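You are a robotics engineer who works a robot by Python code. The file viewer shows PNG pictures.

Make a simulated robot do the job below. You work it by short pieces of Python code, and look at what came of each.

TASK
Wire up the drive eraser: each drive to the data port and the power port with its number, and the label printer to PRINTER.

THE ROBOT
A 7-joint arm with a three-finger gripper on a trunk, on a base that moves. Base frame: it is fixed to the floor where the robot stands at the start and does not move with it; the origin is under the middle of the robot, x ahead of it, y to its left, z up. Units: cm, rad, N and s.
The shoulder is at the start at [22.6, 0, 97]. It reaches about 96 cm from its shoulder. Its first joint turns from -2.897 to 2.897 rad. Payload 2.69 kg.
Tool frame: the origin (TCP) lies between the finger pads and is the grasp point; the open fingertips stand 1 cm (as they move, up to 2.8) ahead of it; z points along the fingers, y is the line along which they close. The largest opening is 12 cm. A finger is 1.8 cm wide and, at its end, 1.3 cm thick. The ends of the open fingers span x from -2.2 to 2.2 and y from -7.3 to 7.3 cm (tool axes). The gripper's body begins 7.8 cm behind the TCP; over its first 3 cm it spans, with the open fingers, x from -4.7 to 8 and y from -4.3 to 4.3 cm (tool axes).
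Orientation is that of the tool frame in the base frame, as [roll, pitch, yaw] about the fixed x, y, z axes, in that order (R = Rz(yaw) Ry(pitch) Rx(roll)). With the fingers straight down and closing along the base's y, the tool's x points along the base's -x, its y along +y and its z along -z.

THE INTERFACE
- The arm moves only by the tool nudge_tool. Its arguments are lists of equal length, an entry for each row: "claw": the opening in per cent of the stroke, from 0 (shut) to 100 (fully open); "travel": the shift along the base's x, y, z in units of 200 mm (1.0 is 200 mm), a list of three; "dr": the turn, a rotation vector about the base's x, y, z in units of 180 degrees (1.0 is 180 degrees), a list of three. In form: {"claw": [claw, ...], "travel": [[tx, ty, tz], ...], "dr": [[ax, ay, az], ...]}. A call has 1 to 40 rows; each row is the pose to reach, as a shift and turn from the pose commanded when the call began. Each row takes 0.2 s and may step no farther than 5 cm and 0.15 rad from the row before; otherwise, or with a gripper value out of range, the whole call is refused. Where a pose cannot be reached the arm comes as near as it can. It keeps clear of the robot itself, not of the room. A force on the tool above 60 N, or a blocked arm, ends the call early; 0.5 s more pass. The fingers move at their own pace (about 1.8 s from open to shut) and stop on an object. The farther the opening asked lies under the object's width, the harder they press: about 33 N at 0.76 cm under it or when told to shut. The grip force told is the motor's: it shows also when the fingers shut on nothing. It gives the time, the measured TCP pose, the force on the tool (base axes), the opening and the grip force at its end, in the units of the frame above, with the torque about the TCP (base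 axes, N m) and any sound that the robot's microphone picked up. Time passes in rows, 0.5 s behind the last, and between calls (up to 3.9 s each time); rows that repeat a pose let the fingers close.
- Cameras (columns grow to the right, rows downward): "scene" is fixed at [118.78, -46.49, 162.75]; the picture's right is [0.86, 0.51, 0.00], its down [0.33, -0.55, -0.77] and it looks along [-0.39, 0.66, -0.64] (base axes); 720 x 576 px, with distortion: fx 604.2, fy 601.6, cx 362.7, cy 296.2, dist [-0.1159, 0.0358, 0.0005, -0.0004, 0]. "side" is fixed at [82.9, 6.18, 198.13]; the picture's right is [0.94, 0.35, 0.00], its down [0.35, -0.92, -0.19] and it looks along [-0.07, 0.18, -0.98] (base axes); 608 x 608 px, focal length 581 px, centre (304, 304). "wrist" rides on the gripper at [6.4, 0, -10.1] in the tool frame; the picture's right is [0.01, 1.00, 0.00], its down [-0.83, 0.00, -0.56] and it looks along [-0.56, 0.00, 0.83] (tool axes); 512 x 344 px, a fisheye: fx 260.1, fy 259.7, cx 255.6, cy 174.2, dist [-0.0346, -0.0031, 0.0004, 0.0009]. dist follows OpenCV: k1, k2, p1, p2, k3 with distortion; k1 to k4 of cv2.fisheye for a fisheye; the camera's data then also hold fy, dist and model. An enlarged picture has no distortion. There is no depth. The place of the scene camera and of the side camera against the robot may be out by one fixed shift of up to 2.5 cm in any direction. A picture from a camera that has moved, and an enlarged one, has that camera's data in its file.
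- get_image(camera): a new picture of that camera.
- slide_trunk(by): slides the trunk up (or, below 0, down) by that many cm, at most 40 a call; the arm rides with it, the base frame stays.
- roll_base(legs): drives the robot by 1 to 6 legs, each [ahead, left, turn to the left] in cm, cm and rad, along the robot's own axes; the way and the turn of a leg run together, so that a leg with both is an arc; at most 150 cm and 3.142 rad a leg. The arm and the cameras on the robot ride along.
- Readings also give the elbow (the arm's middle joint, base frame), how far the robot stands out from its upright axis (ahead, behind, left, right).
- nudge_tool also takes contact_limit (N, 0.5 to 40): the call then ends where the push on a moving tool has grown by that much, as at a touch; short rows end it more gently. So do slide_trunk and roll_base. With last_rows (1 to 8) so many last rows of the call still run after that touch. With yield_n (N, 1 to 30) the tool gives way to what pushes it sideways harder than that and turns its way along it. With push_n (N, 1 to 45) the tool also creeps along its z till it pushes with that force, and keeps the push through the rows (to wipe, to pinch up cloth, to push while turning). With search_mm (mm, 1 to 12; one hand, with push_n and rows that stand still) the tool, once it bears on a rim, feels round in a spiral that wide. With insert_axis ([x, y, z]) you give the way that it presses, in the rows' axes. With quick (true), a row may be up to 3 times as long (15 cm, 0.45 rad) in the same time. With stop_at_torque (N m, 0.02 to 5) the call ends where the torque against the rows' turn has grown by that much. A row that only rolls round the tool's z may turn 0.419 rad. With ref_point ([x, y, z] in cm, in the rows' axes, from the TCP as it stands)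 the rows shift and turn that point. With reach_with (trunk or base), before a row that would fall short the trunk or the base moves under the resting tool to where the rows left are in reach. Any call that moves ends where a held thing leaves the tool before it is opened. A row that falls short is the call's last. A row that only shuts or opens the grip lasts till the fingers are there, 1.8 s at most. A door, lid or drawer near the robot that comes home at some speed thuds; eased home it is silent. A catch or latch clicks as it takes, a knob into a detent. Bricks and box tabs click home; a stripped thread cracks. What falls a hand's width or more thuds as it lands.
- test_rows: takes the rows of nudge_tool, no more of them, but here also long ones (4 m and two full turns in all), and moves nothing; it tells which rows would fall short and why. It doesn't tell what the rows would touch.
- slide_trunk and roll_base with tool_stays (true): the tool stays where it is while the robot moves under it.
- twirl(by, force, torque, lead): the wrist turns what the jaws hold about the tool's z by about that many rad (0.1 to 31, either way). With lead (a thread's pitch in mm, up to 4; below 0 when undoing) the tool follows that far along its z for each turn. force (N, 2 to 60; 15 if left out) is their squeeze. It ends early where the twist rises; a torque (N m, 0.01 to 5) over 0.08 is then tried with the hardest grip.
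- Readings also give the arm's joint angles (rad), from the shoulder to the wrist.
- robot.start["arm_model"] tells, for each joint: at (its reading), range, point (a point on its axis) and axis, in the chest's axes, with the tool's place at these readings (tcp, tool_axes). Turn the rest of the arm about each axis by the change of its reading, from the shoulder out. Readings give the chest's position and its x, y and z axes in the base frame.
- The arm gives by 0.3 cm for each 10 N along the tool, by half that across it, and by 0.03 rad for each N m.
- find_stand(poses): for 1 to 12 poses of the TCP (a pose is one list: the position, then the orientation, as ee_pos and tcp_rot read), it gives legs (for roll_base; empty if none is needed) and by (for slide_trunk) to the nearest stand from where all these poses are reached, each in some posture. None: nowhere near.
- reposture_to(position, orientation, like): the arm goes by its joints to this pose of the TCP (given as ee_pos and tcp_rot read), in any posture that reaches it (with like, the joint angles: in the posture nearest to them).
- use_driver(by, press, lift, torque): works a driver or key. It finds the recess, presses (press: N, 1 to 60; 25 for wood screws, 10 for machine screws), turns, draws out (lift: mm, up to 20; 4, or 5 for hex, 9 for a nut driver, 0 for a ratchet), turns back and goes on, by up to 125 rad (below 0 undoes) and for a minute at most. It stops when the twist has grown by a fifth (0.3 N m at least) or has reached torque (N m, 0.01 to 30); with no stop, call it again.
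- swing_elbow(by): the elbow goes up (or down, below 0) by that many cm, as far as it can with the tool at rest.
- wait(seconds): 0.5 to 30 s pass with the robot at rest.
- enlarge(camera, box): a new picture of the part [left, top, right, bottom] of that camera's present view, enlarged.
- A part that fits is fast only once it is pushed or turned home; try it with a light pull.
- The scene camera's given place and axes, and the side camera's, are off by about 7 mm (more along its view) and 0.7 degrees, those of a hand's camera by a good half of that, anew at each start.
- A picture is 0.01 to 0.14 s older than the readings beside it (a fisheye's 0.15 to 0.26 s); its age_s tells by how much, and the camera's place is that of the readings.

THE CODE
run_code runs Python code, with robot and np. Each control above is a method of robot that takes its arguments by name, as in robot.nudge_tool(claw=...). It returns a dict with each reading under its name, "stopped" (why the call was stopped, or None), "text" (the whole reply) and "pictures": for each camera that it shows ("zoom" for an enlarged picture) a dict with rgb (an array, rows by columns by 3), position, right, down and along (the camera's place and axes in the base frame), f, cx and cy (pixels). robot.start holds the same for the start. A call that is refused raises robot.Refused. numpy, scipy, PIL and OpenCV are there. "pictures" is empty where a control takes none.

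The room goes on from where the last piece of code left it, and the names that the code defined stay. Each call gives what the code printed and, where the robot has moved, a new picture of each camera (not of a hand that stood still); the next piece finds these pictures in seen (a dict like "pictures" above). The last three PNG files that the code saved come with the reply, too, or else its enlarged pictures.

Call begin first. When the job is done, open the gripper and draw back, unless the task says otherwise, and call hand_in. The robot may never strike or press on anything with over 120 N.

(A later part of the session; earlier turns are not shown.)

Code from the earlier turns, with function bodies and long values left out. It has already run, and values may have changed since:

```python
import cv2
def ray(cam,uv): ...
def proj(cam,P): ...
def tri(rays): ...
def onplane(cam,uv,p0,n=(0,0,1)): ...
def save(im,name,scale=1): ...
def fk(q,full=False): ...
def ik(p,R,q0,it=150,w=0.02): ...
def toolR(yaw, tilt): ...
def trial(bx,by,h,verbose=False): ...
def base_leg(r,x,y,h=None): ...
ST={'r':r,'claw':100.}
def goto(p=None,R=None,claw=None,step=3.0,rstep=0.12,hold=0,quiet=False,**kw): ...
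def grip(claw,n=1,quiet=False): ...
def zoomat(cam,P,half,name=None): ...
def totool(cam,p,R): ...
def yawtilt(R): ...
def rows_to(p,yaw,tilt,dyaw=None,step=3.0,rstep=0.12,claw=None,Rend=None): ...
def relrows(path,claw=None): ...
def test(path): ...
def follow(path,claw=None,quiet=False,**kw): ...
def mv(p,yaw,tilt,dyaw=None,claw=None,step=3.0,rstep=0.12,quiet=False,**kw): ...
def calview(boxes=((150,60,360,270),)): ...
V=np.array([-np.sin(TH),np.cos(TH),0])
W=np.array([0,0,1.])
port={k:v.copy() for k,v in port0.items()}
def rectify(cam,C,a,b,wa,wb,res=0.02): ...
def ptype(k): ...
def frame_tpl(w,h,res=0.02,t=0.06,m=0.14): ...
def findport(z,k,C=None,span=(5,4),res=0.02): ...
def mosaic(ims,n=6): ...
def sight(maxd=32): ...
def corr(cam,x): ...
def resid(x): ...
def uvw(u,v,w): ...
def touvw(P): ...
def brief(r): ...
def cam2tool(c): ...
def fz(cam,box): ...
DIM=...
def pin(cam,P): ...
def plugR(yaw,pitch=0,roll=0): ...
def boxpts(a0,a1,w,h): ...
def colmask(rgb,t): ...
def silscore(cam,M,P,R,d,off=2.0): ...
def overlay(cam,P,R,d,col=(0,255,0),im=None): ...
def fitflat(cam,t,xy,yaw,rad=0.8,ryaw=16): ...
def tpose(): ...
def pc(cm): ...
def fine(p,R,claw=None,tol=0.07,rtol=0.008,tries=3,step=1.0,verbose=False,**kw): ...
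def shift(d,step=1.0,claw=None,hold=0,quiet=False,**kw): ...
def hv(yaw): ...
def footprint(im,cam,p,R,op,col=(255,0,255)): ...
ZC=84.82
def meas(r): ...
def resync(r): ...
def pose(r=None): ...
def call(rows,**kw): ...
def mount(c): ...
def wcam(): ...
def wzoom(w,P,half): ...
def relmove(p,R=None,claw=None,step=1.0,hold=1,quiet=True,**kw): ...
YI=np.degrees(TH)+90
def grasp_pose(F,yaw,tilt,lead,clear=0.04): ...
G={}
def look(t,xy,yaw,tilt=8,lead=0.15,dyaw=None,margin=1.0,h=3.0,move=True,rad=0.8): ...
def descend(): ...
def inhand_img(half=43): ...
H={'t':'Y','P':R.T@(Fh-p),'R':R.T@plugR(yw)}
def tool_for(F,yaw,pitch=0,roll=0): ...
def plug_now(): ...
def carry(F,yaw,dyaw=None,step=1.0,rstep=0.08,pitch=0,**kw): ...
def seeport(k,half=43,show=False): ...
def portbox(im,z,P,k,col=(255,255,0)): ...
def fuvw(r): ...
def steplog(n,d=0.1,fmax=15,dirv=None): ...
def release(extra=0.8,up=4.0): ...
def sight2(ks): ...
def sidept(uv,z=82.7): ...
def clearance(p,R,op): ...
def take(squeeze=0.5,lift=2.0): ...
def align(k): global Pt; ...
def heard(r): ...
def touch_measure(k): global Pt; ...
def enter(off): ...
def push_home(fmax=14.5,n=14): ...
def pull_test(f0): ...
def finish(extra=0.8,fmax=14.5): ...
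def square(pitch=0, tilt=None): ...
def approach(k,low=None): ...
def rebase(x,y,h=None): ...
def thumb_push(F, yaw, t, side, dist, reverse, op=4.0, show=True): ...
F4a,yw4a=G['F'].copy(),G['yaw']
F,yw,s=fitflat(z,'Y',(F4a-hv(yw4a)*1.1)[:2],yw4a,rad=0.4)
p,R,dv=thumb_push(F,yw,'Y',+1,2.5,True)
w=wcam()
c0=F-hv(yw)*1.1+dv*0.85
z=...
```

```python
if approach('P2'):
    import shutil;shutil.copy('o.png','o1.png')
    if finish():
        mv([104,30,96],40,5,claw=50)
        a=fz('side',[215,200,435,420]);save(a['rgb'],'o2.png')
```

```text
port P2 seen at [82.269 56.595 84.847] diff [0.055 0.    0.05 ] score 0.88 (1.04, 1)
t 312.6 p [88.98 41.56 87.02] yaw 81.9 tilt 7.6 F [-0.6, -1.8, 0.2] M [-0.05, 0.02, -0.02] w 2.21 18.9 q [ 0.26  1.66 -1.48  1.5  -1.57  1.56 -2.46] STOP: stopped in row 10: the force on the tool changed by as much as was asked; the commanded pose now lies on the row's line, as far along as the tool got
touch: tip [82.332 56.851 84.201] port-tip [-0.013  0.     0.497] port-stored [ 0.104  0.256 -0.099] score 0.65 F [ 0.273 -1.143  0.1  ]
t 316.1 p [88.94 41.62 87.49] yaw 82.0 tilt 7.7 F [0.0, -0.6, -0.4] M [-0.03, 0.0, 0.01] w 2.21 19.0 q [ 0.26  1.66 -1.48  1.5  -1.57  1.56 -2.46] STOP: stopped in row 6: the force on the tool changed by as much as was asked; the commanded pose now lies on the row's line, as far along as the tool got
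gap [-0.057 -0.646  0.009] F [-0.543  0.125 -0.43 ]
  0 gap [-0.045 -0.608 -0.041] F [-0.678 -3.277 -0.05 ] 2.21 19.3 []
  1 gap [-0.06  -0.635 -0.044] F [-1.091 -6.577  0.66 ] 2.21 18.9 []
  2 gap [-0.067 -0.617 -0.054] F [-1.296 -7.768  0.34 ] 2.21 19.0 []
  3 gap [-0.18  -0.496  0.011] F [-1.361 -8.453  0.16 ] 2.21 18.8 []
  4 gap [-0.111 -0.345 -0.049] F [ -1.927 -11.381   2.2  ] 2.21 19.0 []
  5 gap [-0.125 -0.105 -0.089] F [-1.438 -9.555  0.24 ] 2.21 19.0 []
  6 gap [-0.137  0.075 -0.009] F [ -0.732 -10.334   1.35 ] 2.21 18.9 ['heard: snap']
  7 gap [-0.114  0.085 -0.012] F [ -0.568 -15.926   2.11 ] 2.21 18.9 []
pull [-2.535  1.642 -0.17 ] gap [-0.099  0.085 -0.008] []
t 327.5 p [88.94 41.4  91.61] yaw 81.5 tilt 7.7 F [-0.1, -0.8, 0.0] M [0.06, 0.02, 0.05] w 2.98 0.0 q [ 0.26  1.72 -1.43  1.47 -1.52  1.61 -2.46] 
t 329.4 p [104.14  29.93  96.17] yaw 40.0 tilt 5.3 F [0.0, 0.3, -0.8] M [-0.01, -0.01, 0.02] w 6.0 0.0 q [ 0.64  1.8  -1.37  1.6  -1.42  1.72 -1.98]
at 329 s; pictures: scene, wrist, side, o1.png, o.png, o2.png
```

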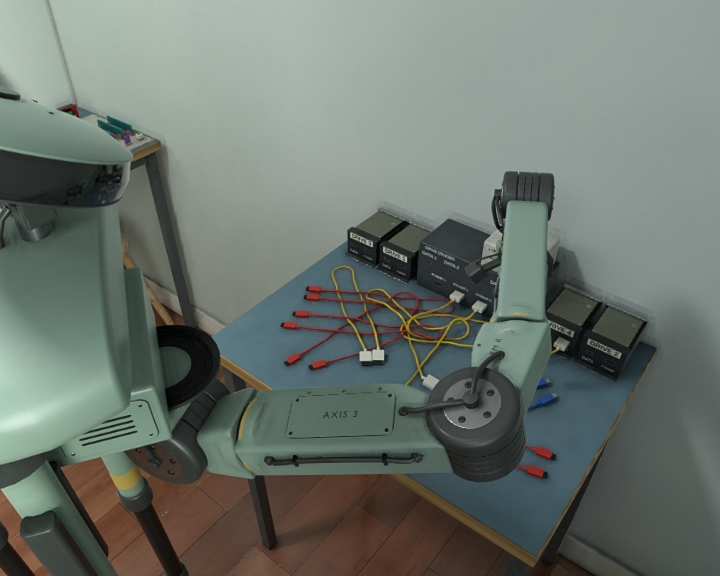

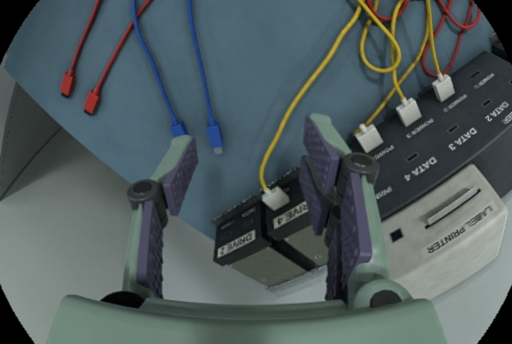

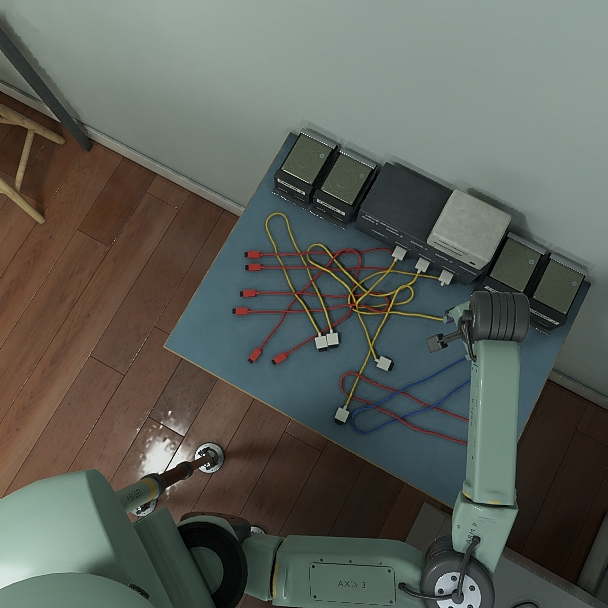

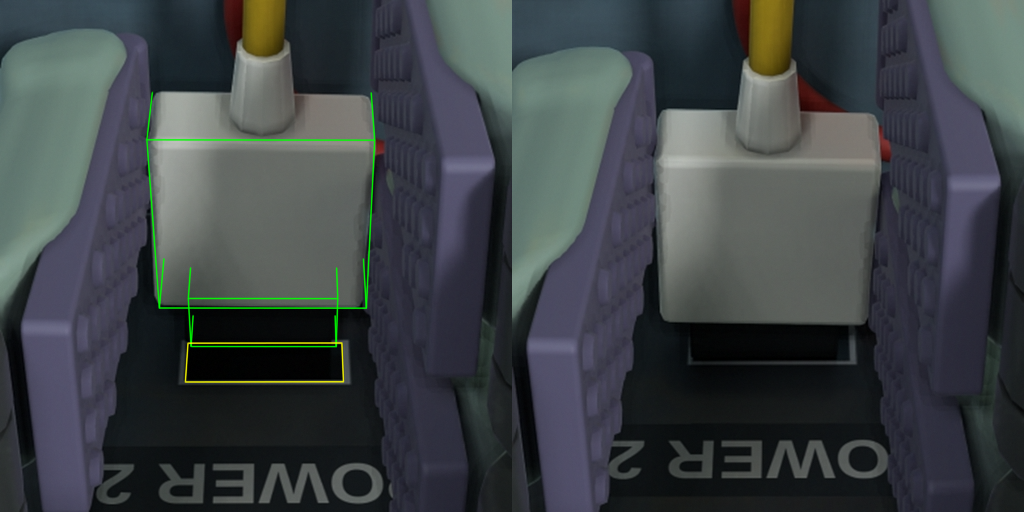

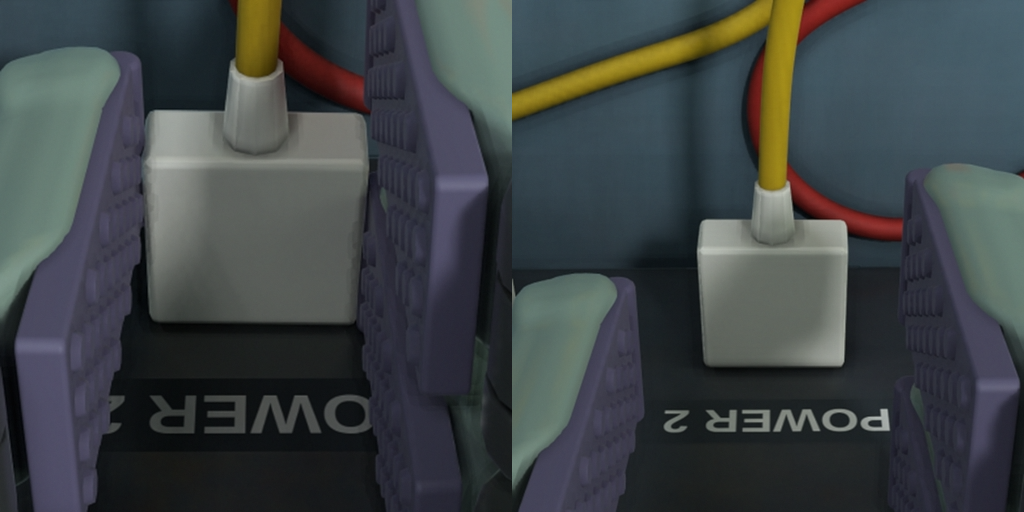

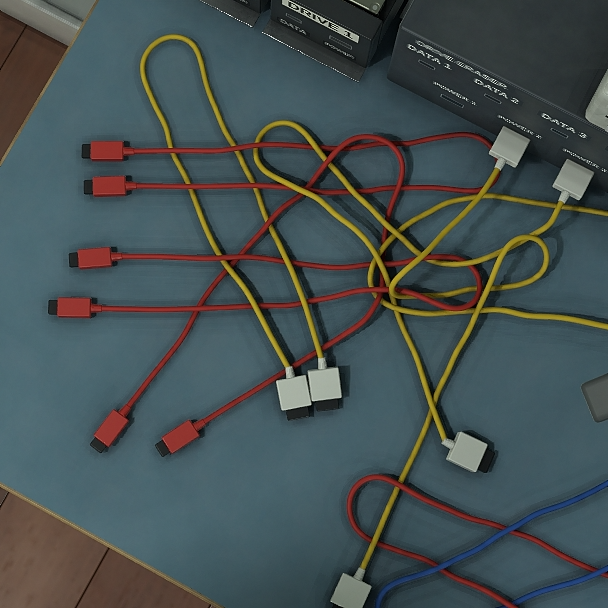

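```python
b=fz('side',[325,245,426,346])
mv([86,30,96],20,0,claw=90);grip(90,2,True)
w=wcam();z=wzoom(w,[86,32,82.5],85)
```

```text
t 331.2 p [85.86 29.98 95.95] yaw 20.1 tilt -0.1 F [-0.2, -0.6, 0.9] M [0.02, 0.0, -0.01] w 10.77 0.0 q [ 0.42  1.84 -1.37  1.78 -1.26  1.71 -1.22]
at 332 s; pictures: scene, wrist, side, 604_zoom.png, 608_zoom.png
```

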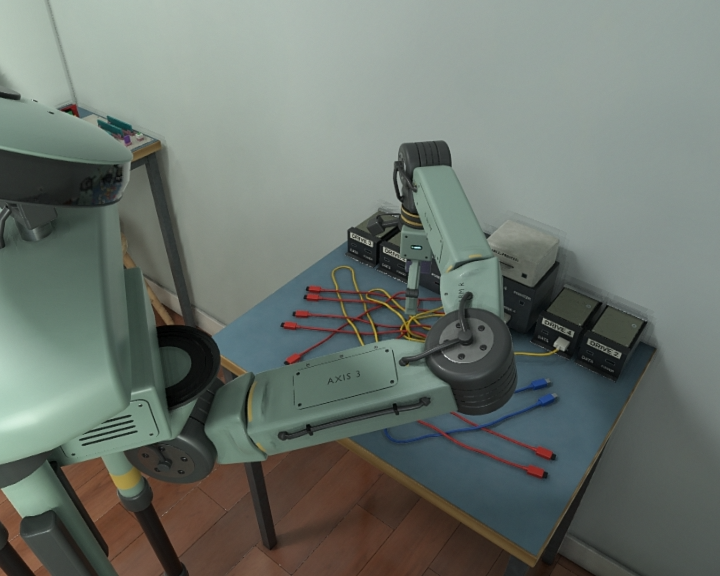

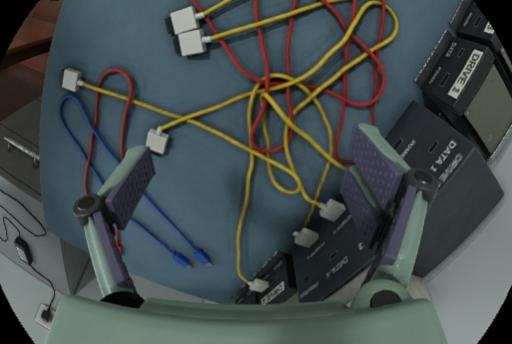

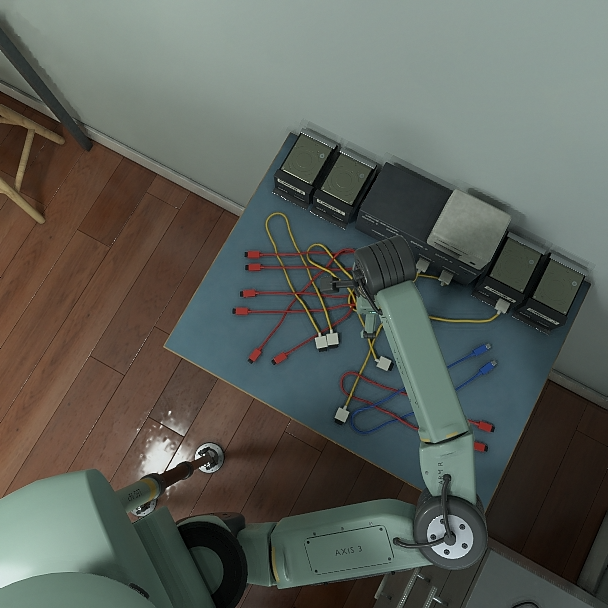

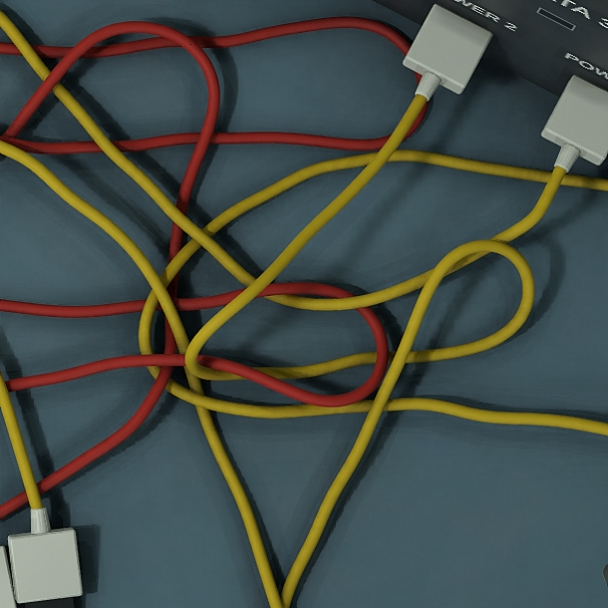

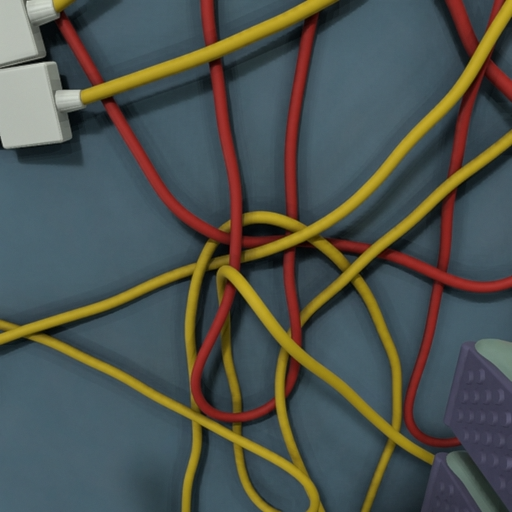

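```python
def fromimg(c,body,boot,z=82.7):
    c0=onplane(c,body,z);h0=onplane(c,boot,z);return c0,np.degrees(np.arctan2(*(c0-h0)[1::-1]))
c0,y0=fromimg(a,(467,452),(447,444));print(c0,y0)
look('Y',c0,y0,tilt=8,lead=0.2,margin=0.8)
```

```text
[93.731 21.847 82.7  ] -1.529706406864409
plug [94.916 21.851 82.38 ] yaw -4.1 score 0.65 q [ 0.68  1.83 -1.49  2.1  -1.41  1.61 -0.82]
at 334 s; pictures: scene, wrist, side, o.png
```

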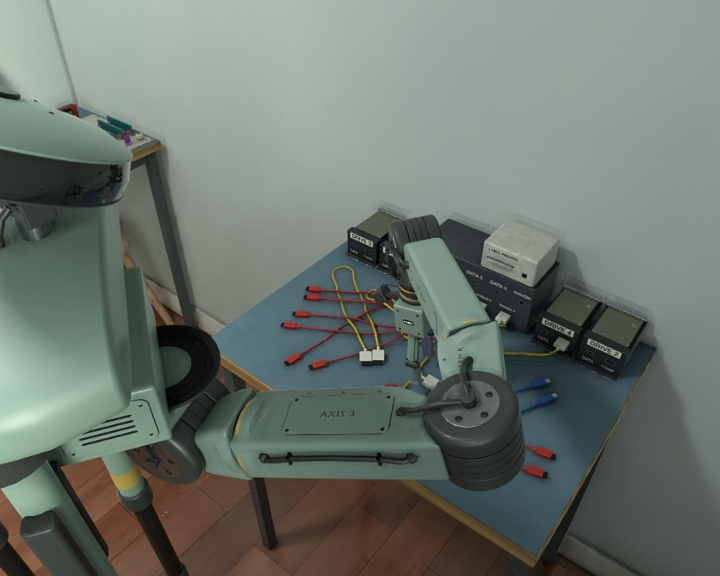

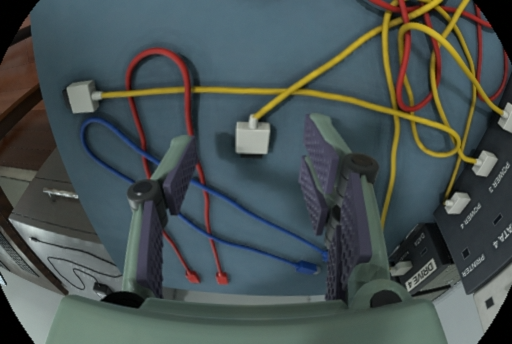

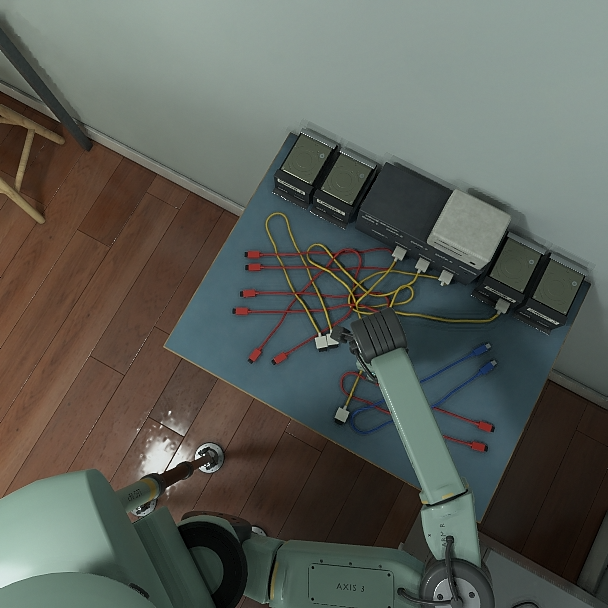

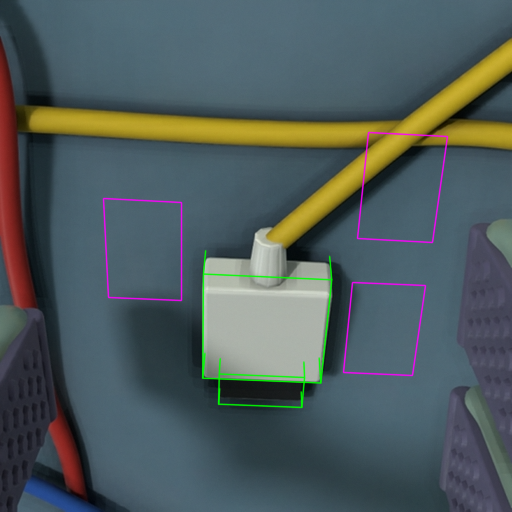

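```python
def relocate_take(F,yaw,t,fwd=0.3,margin=0.8,squeeze=0.35,reverse=False,tilt=0):
    d=DIM[t];p=F-hv(yaw)*(d['L']/2-fwd);tt=np.radians(tilt);ty=yaw+(np.pi if reverse else 0)
    p=p-hv(ty)*2.8*np.sin(tt)
    p[2]=ZC+0.08-2.8+2.8*np.cos(tt)+2.2*abs(np.sin(tt));R=toolR(ty,tt)
    grip(pc(d['w']+margin),3,True)
    relmove(p+[0,0,2.0],R,hold=2)
    r=relmove(p,step=0.3,contact_limit=4,quiet=False)
    if r['stopped'] and pose()[0][2]-p[2]>0.35:print('stopped high');return False
    grip(pc(d['w']+0.2),2,True);r=grip(pc(d['w']-squeeze),3)
    p,R=pose();H.update(t=t,P=R.T@(F-p),R=R.T@plugR(yaw));G['zput']=p[2]
    return r['finger_force']>5
def put(F,yaw,dyaw=None,lift=1.5,extra=1.0):
    F=np.r_[F[:2],DIM[H['t']]['zc']]
    shift([0,0,lift],quiet=True)
    carry(F+[0,0,lift],yaw,dyaw=dyaw,contact_limit=5)
    p,R=tool_for(F,np.radians(yaw));relmove(p+[0,0,0.03],R,step=0.3,contact_limit=4,quiet=False)
    grip(pc(DIM[H['t']]['w']+extra),3,True);shift([0,0,3.2],quiet=True)
if relocate_take(G['F'],G['yaw'],'Y',fwd=0.35):
    put(np.array([99.5,26,0]),-12)
    look('Y',np.array([99.5,26,0])-hv(np.radians(-12))*1.1,-12,tilt=8,lead=0.2,margin=0.8)
```

```text
t 337.9 p [93.94 22.13 84.88] yaw -4.3 tilt 0.1 F [0.2, 0.5, 0.1] M [0.0, -0.01, 0.03] w 3.01 0.0 q [ 0.75  1.73 -1.52  2.05 -1.41  1.54 -0.89] 
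t 339.7 p [93.95 22.13 84.89] yaw -4.3 tilt 0.1 F [0.06, 0.26, -0.01] M [-0.01, -0.01, 0.0] w 2.18 12.1 q [ 0.75  1.73 -1.52  2.05 -1.41  1.54 -0.9 ] 
t 343.4 p [98.71 26.24 86.34] yaw -12.1 tilt 0.2 F [-0.7, -0.4, -0.3] M [-0.02, 0.03, -0.01] w 2.18 12.9 q [ 0.7   1.74 -1.53  1.84 -1.4   1.57 -0.92] 
t 344.9 p [98.66 26.38 84.9 ] yaw -12.3 tilt -0.0 F [-0.4, 0.8, 0.1] M [0.0, -0.01, 0.05] w 2.18 13.0 q [ 0.69  1.73 -1.56  1.84 -1.42  1.55 -0.91] 
plug [99.512 26.137 82.38 ] yaw -13.9 score 0.74 q [ 0.62  1.83 -1.54  1.87 -1.42  1.62 -0.81]
at 349 s; pictures: scene, wrist, side, o.png
```

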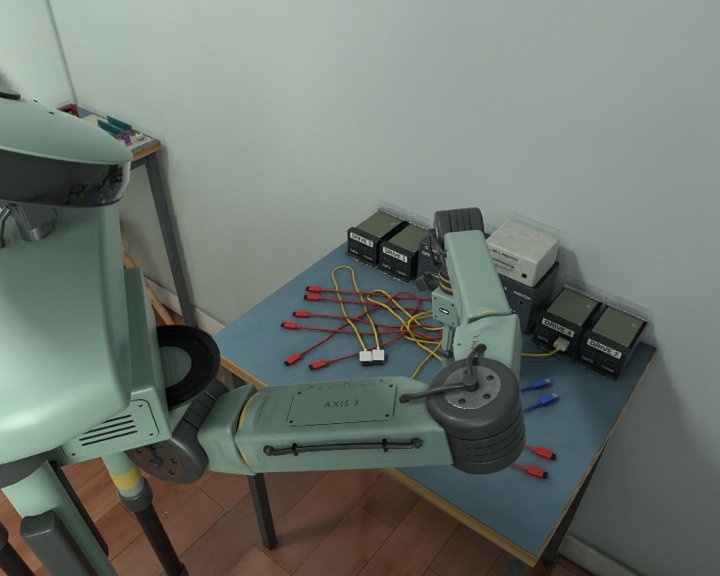

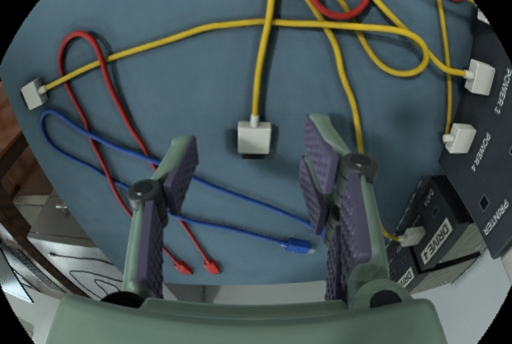

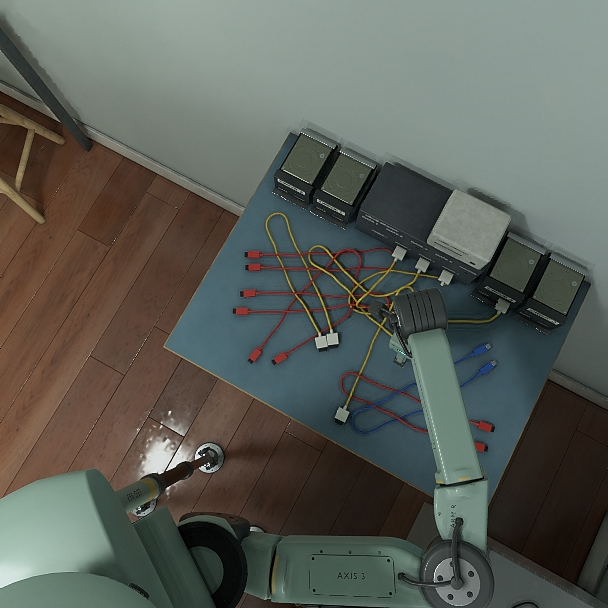

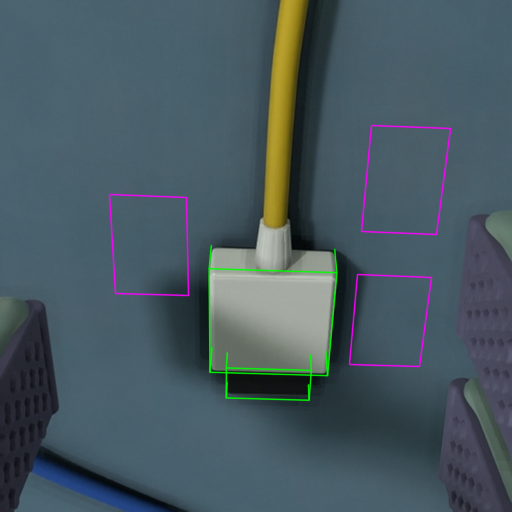

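```python
def route(pts,lim=4):
    for F,yaw,*dy in pts:
        r=carry(F,yaw,dyaw=dy[0] if dy else None,contact_limit=lim)
        if r['stopped'] or 'out of reach' in r['text']:return False
    return True
if take():
    square(0)
    ok=route([([98,27,89],-10),([91,33,94],45),([80,38,93],95),([71,41,90],95),(port['d3P']-V*3.0+W*1.5,YI),(port['d3P']-V*3.0,YI)])
    z=inhand_img(55);save(overlay(z,*plug_now(),DIM['Y']),'o2.png')
```

```text
second look [0.034 0.031 0.   ] -0.1 0.73
t 352.9 p [96.84 26.92 85.08] yaw -13.8 tilt 8.3 F [-0.2, -0.7, 0.1] M [0.0, -0.02, 0.02] w 2.93 0.1 q [ 0.61  1.79 -1.6   1.88 -1.47  1.58 -0.77] 
t 354.9 p [96.86 26.92 85.08] yaw -13.7 tilt 8.4 F [-0.29, 0.18, -0.1] M [-0.04, 0.05, 0.0] w 2.2 19.0 q [ 0.61  1.79 -1.6   1.88 -1.47  1.58 -0.77] 
in hand [-2.325 -0.14   3.083] yaw off -1.0 score 0.53
t 356.2 p [96.75 26.97 87.08] yaw -13.8 tilt 8.3 F [-0.5, 0.1, 0.7] M [-0.05, 0.01, 0.01] w 2.2 19.0 q [ 0.61  1.82 -1.57  1.87 -1.44  1.6  -0.78] 
t 358.6 p [95.4  27.71 91.75] yaw -10.0 tilt 8.0 F [-0.4, -0.5, 0.3] M [0.01, 0.01, 0.01] w 2.2 18.8 q [ 0.58  1.87 -1.49  1.83 -1.36  1.66 -0.84] 
t 362.6 p [88.96 31.06 96.73] yaw 44.8 tilt 7.9 F [0.6, 0.4, 0.0] M [-0.01, -0.02, 0.0] w 2.2 18.5 q [ 0.47  1.86 -1.36  1.81 -1.37  1.69 -1.68] 
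t 367.3 p [80.12 35.38 95.63] yaw 94.9 tilt 7.5 F [0.7, 0.2, -0.8] M [-0.01, -0.06, 0.03] w 2.2 18.9 q [ 0.27  1.78 -1.35  1.73 -1.41  1.65 -2.43] 
t 371.6 p [71.03 38.12 92.9 ] yaw 95.1 tilt 7.9 F [1.2, -0.4, -0.1] M [-0.03, -0.03, 0.02] w 2.2 18.4 q [ 0.04  1.76 -1.42  1.65 -1.47  1.61 -2.31] 
t 375.6 p [65.43 42.46 88.97] yaw 81.7 tilt 8.3 F [2.9, -0.7, -0.2] M [0.01, -0.09, 0.03] w 2.2 18.9 q [-0.17  1.74 -1.52  1.46 -1.54  1.57 -2.07] 
t 376.7 p [65.24 42.3  87.46] yaw 81.9 tilt 8.5 F [2.8, 0.0, 0.6] M [0.01, -0.06, 0.02] w 2.2 18.6 q [-0.16  1.72 -1.54  1.48 -1.56  1.54 -2.06]
at 377 s; pictures: scene, wrist, side, o.png, o2.png
```

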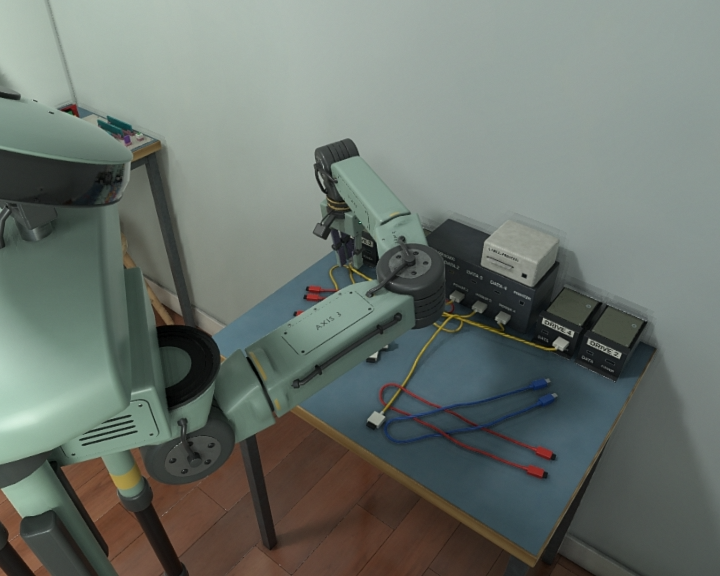

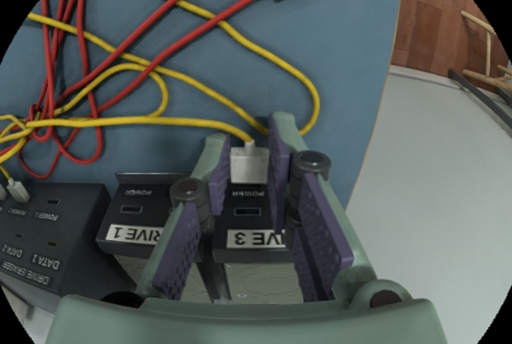

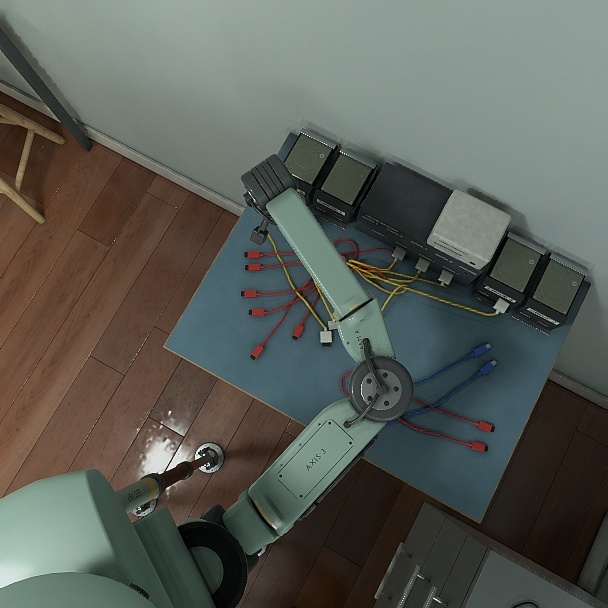

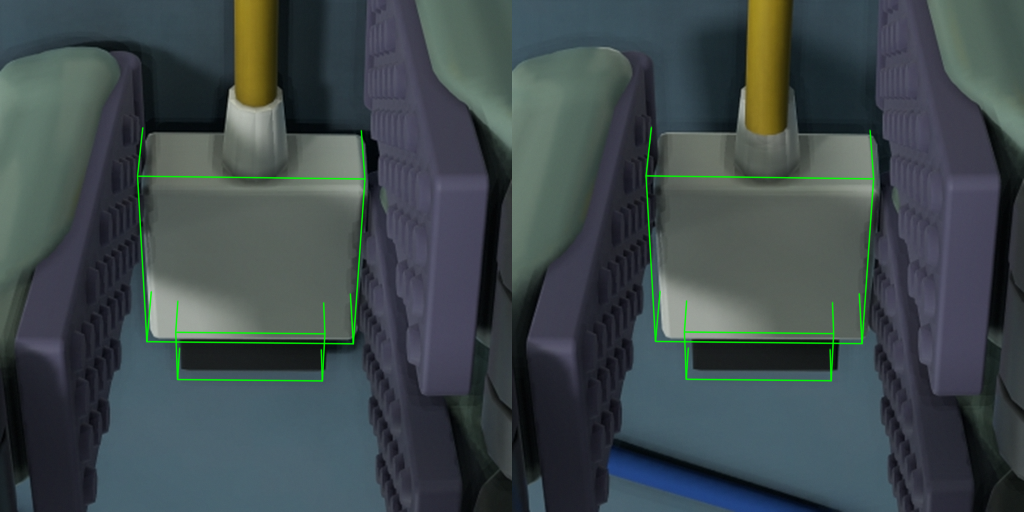

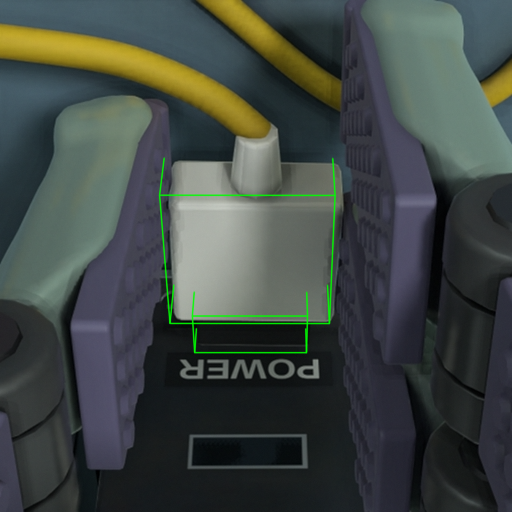

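```python
w=wcam();z=wzoom(w,[80,38,83.5],60)
b=fz('side',[320,225,421,326])
c=fz('side',[410,250,520,360])
```

```text
at 377 s; pictures: 652_zoom.png, 653_zoom.png, 654_zoom.png
```

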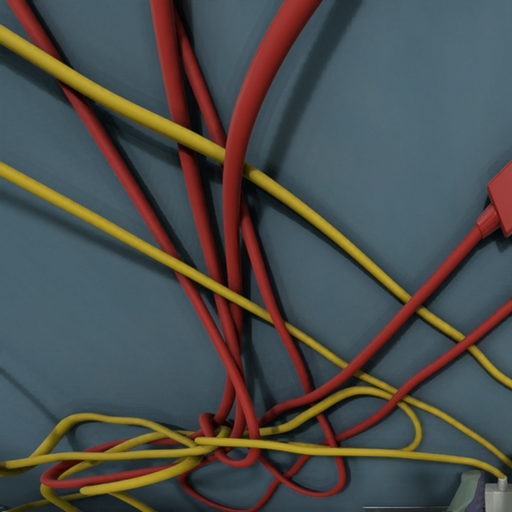

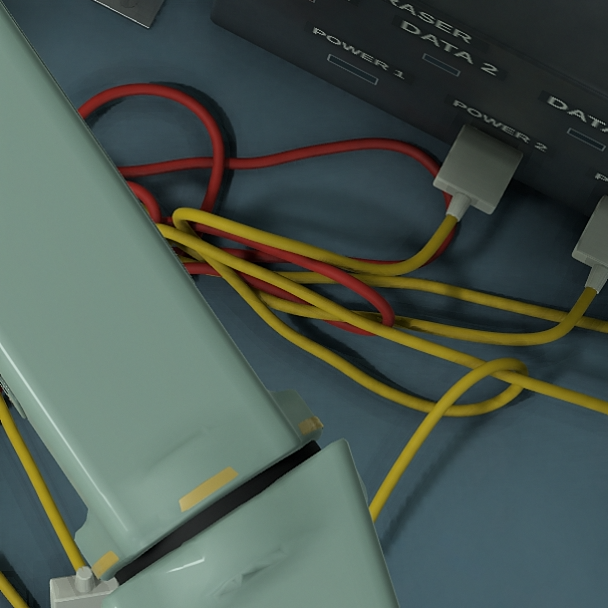

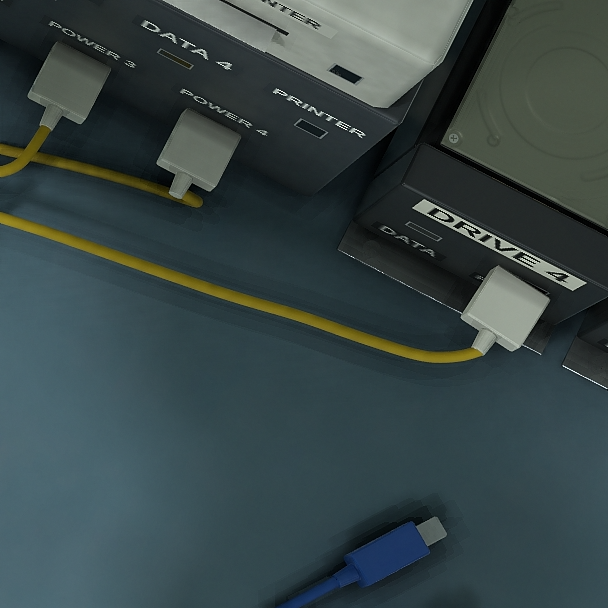

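```python
ok=route([(port['d3P']-V*4.0+W*3,YI),([71,41,90],95),([80,37,92],95),([90,31,92],30),([97,25,87],-20)],lim=5)
if ok:
    put(np.array([99.5,23.5,0]),-25,lift=0.5)
    mv([108,28,97],20,5,claw=50)
    a=fz('side',[215,200,435,420]);b=fz('side',[310,235,420,345])
```

```text
t 378.7 p [65.21 41.32 90.47] yaw 82.1 tilt 7.6 F [1.8, -0.2, 0.4] M [-0.05, -0.07, 0.0] w 2.2 18.8 q [-0.15  1.76 -1.5   1.49 -1.51  1.59 -2.05] 
t 382.0 p [71.15 38.2  92.61] yaw 95.3 tilt 8.0 F [0.1, -0.1, 0.0] M [-0.04, 0.0, 0.03] w 2.2 18.9 q [ 0.04  1.77 -1.43  1.65 -1.47  1.6  -2.31] 
t 386.6 p [80.17 34.36 94.85] yaw 95.3 tilt 8.0 F [0.2, -0.2, 0.1] M [-0.01, 0.03, 0.0] w 2.2 19.0 q [ 0.29  1.77 -1.35  1.78 -1.42  1.64 -2.41] 
t 390.5 p [87.54 29.81 94.7 ] yaw 29.3 tilt 8.0 F [0.0, -0.1, 1.0] M [0.01, 0.02, 0.05] w 2.2 19.0 q [ 0.45  1.86 -1.4   1.87 -1.38  1.68 -1.34] 
t 394.7 p [94.38 25.85 89.62] yaw -19.9 tilt 7.9 F [-0.1, -0.9, 0.1] M [-0.01, 0.01, -0.03] w 2.2 19.0 q [ 0.6   1.86 -1.52  1.9  -1.36  1.64 -0.62] 
t 398.0 p [97.1  24.85 85.76] yaw -24.8 tilt 8.0 F [-0.4, 0.5, -0.4] M [-0.01, 0.02, 0.02] w 2.2 18.9 q [ 0.65  1.81 -1.59  1.91 -1.42  1.59 -0.58] 
t 399.0 p [97.13 24.9  85.12] yaw -25.4 tilt 8.3 F [0.9, 0.1, 1.0] M [0.02, -0.07, 0.03] w 2.2 18.9 q [ 0.65  1.81 -1.6   1.92 -1.44  1.58 -0.57] 
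t 403.2 p [108.05  28.05  97.01] yaw 20.1 tilt 4.9 F [-1.2, 0.5, -0.2] M [0.01, 0.01, 0.03] w 6.01 0.1 q [ 0.7   1.85 -1.4   1.56 -1.38  1.72 -1.73]
at 403 s; pictures: scene, wrist, side, 666_zoom.png, 667_zoom.png
```

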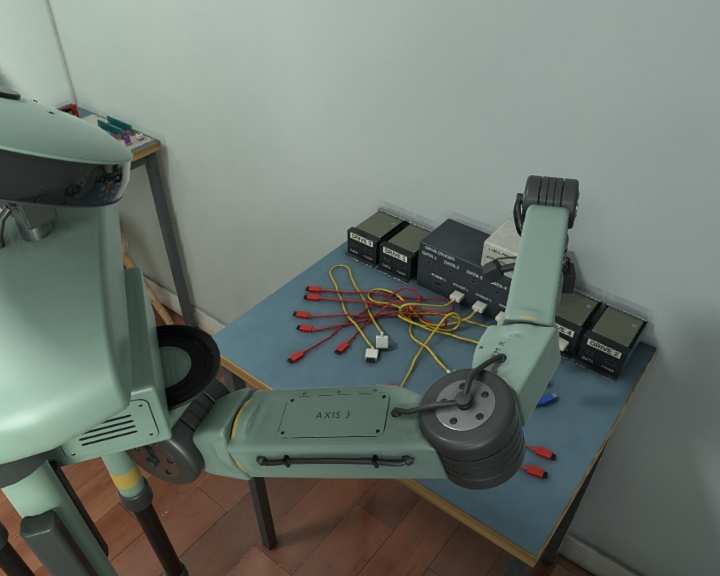

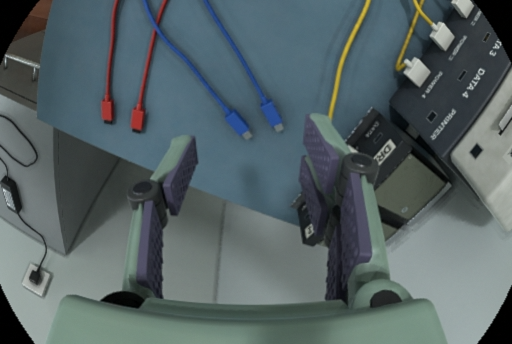

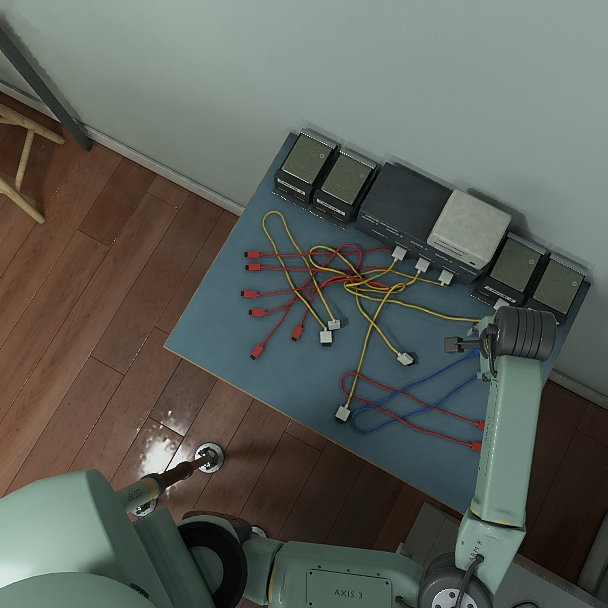

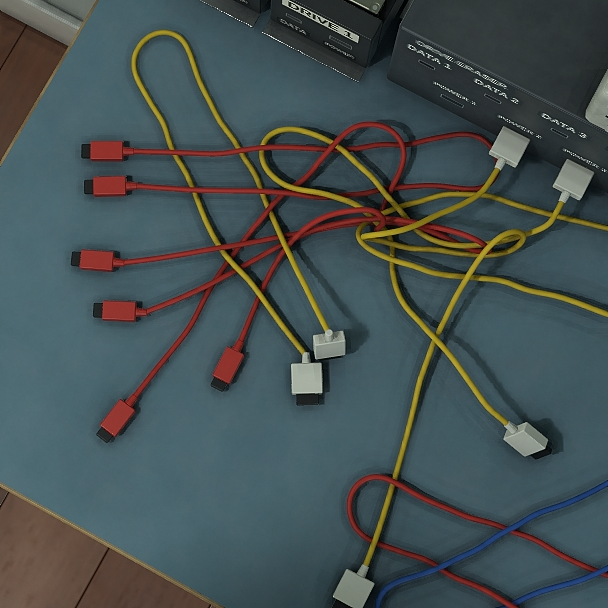

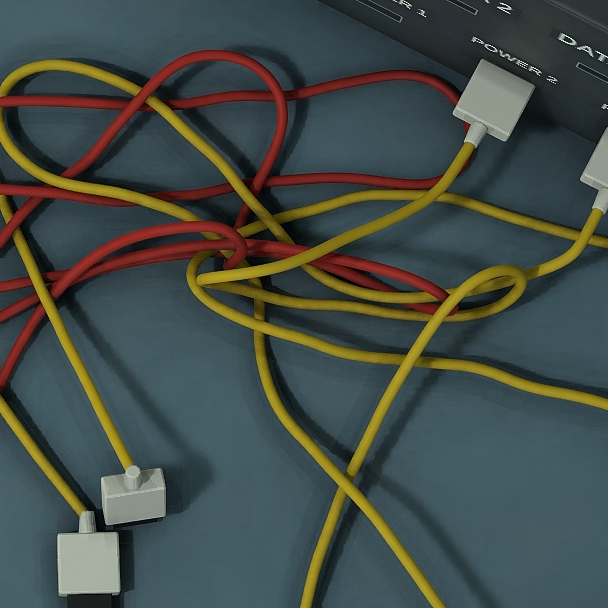

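```python
KN=np.array([82,36,83.5])
ims=[]
for p,yaw,tilt in [([82,33,91],80,0),([83,33,91],-10,5),([79,33,91],30,25)]:
    mv(p,yaw,tilt,claw=90,quiet=True);grip(90,2,True)
    w=wcam();z=wzoom(w,KN,70);ims.append(z['rgb'][::-1,::-1])
for i,im in enumerate(ims):save(im,'k%d.png'%i,1.5)
```

```text
at 412 s; pictures: scene, wrist, side, k0.png, k1.png, k2.png
```

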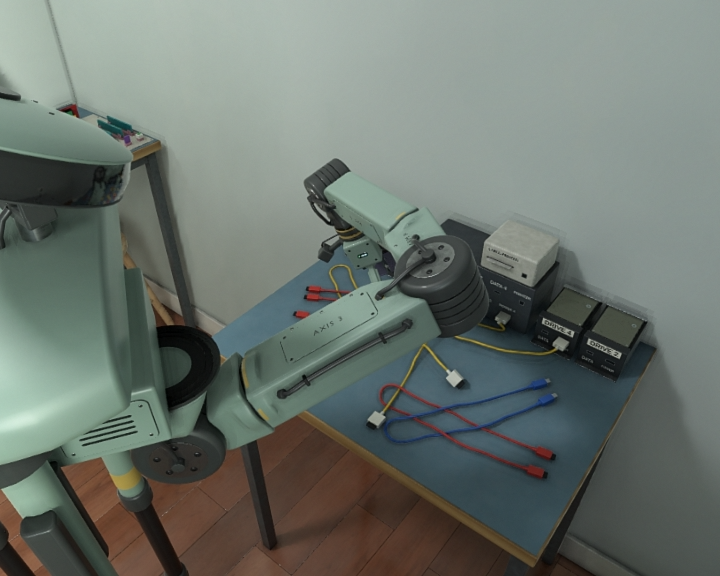

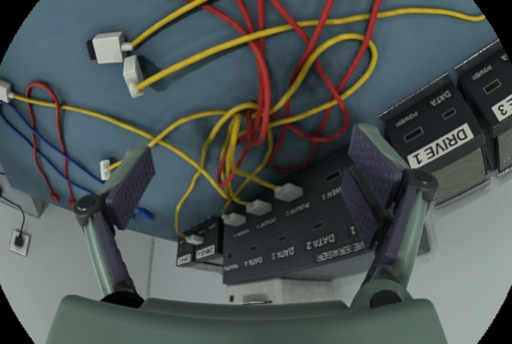

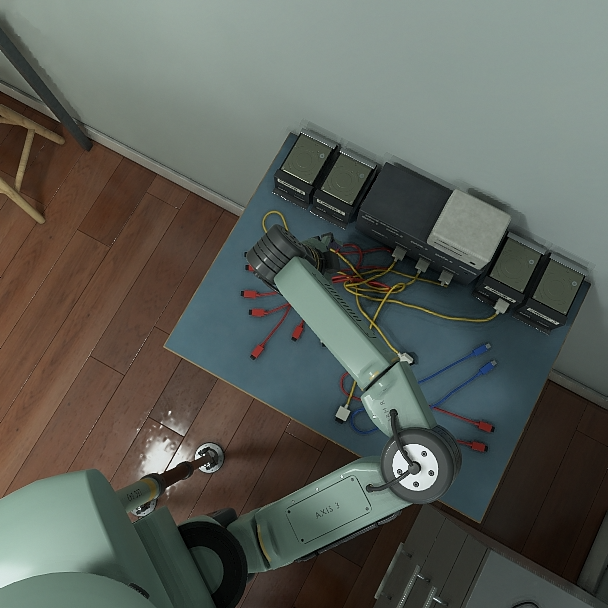

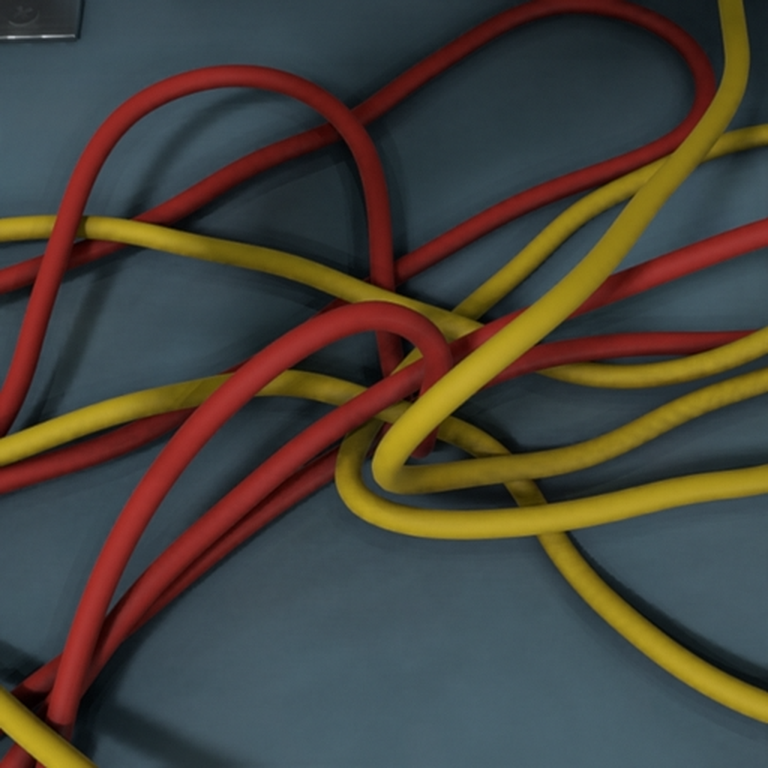

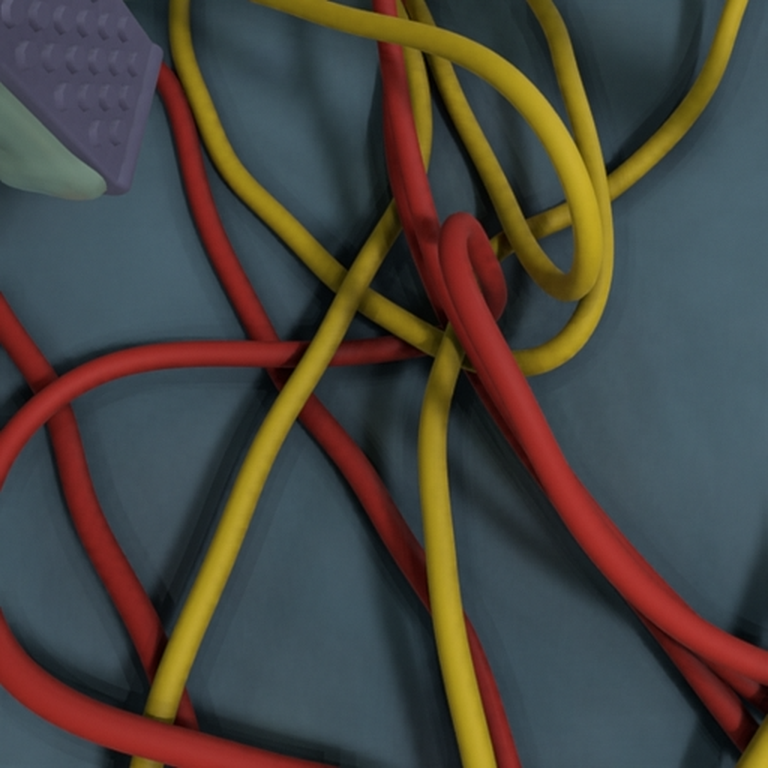

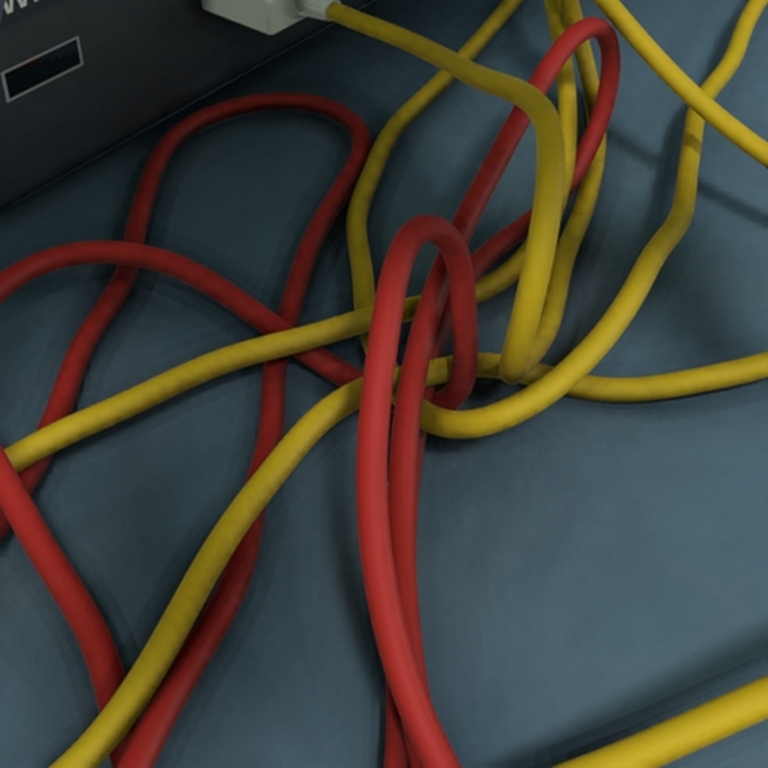

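```python
def stereo(C,yaw,base=2.5,h=8.0,half=75,back=1.0):
    out=[];l=hv(np.radians(yaw+90))
    for s in(1,-1):
        mv(np.r_[C[:2],C[2]+h]+l*s*base-hv(np.radians(yaw))*back,yaw,0,claw=90,quiet=True);grip(90,2,True)
        w=wcam();out.append(wzoom(w,C,half))
    G['st']=out
    ims=[]
    for z in out:
        im=z['rgb'].copy()
        for t in range(0,512,50):
            cv2.line(im,(t,0),(t,6),(255,255,255));cv2.line(im,(0,t),(6,t),(255,255,255))
        ims.append(im)
    save(np.hstack(ims),'s.png');return out
def cab3d(p0,poly1,views=None):
    a_,b_=views or G['st'];r0=ray(a_,p0);best=None
    poly1=np.array(poly1,float)
    for i in range(len(poly1)-1):
        for s in np.linspace(0,1,60):
            q=poly1[i]*(1-s)+poly1[i+1]*s;P,e=tri([r0,ray(b_,q)])
            if best is None or e[0]<best[0]:best=(e[0],P)
    return best[1]
stereo(np.array([77,32,84.5]),45)
```

```text
at 415 s; pictures: scene, wrist, side, s.png
```

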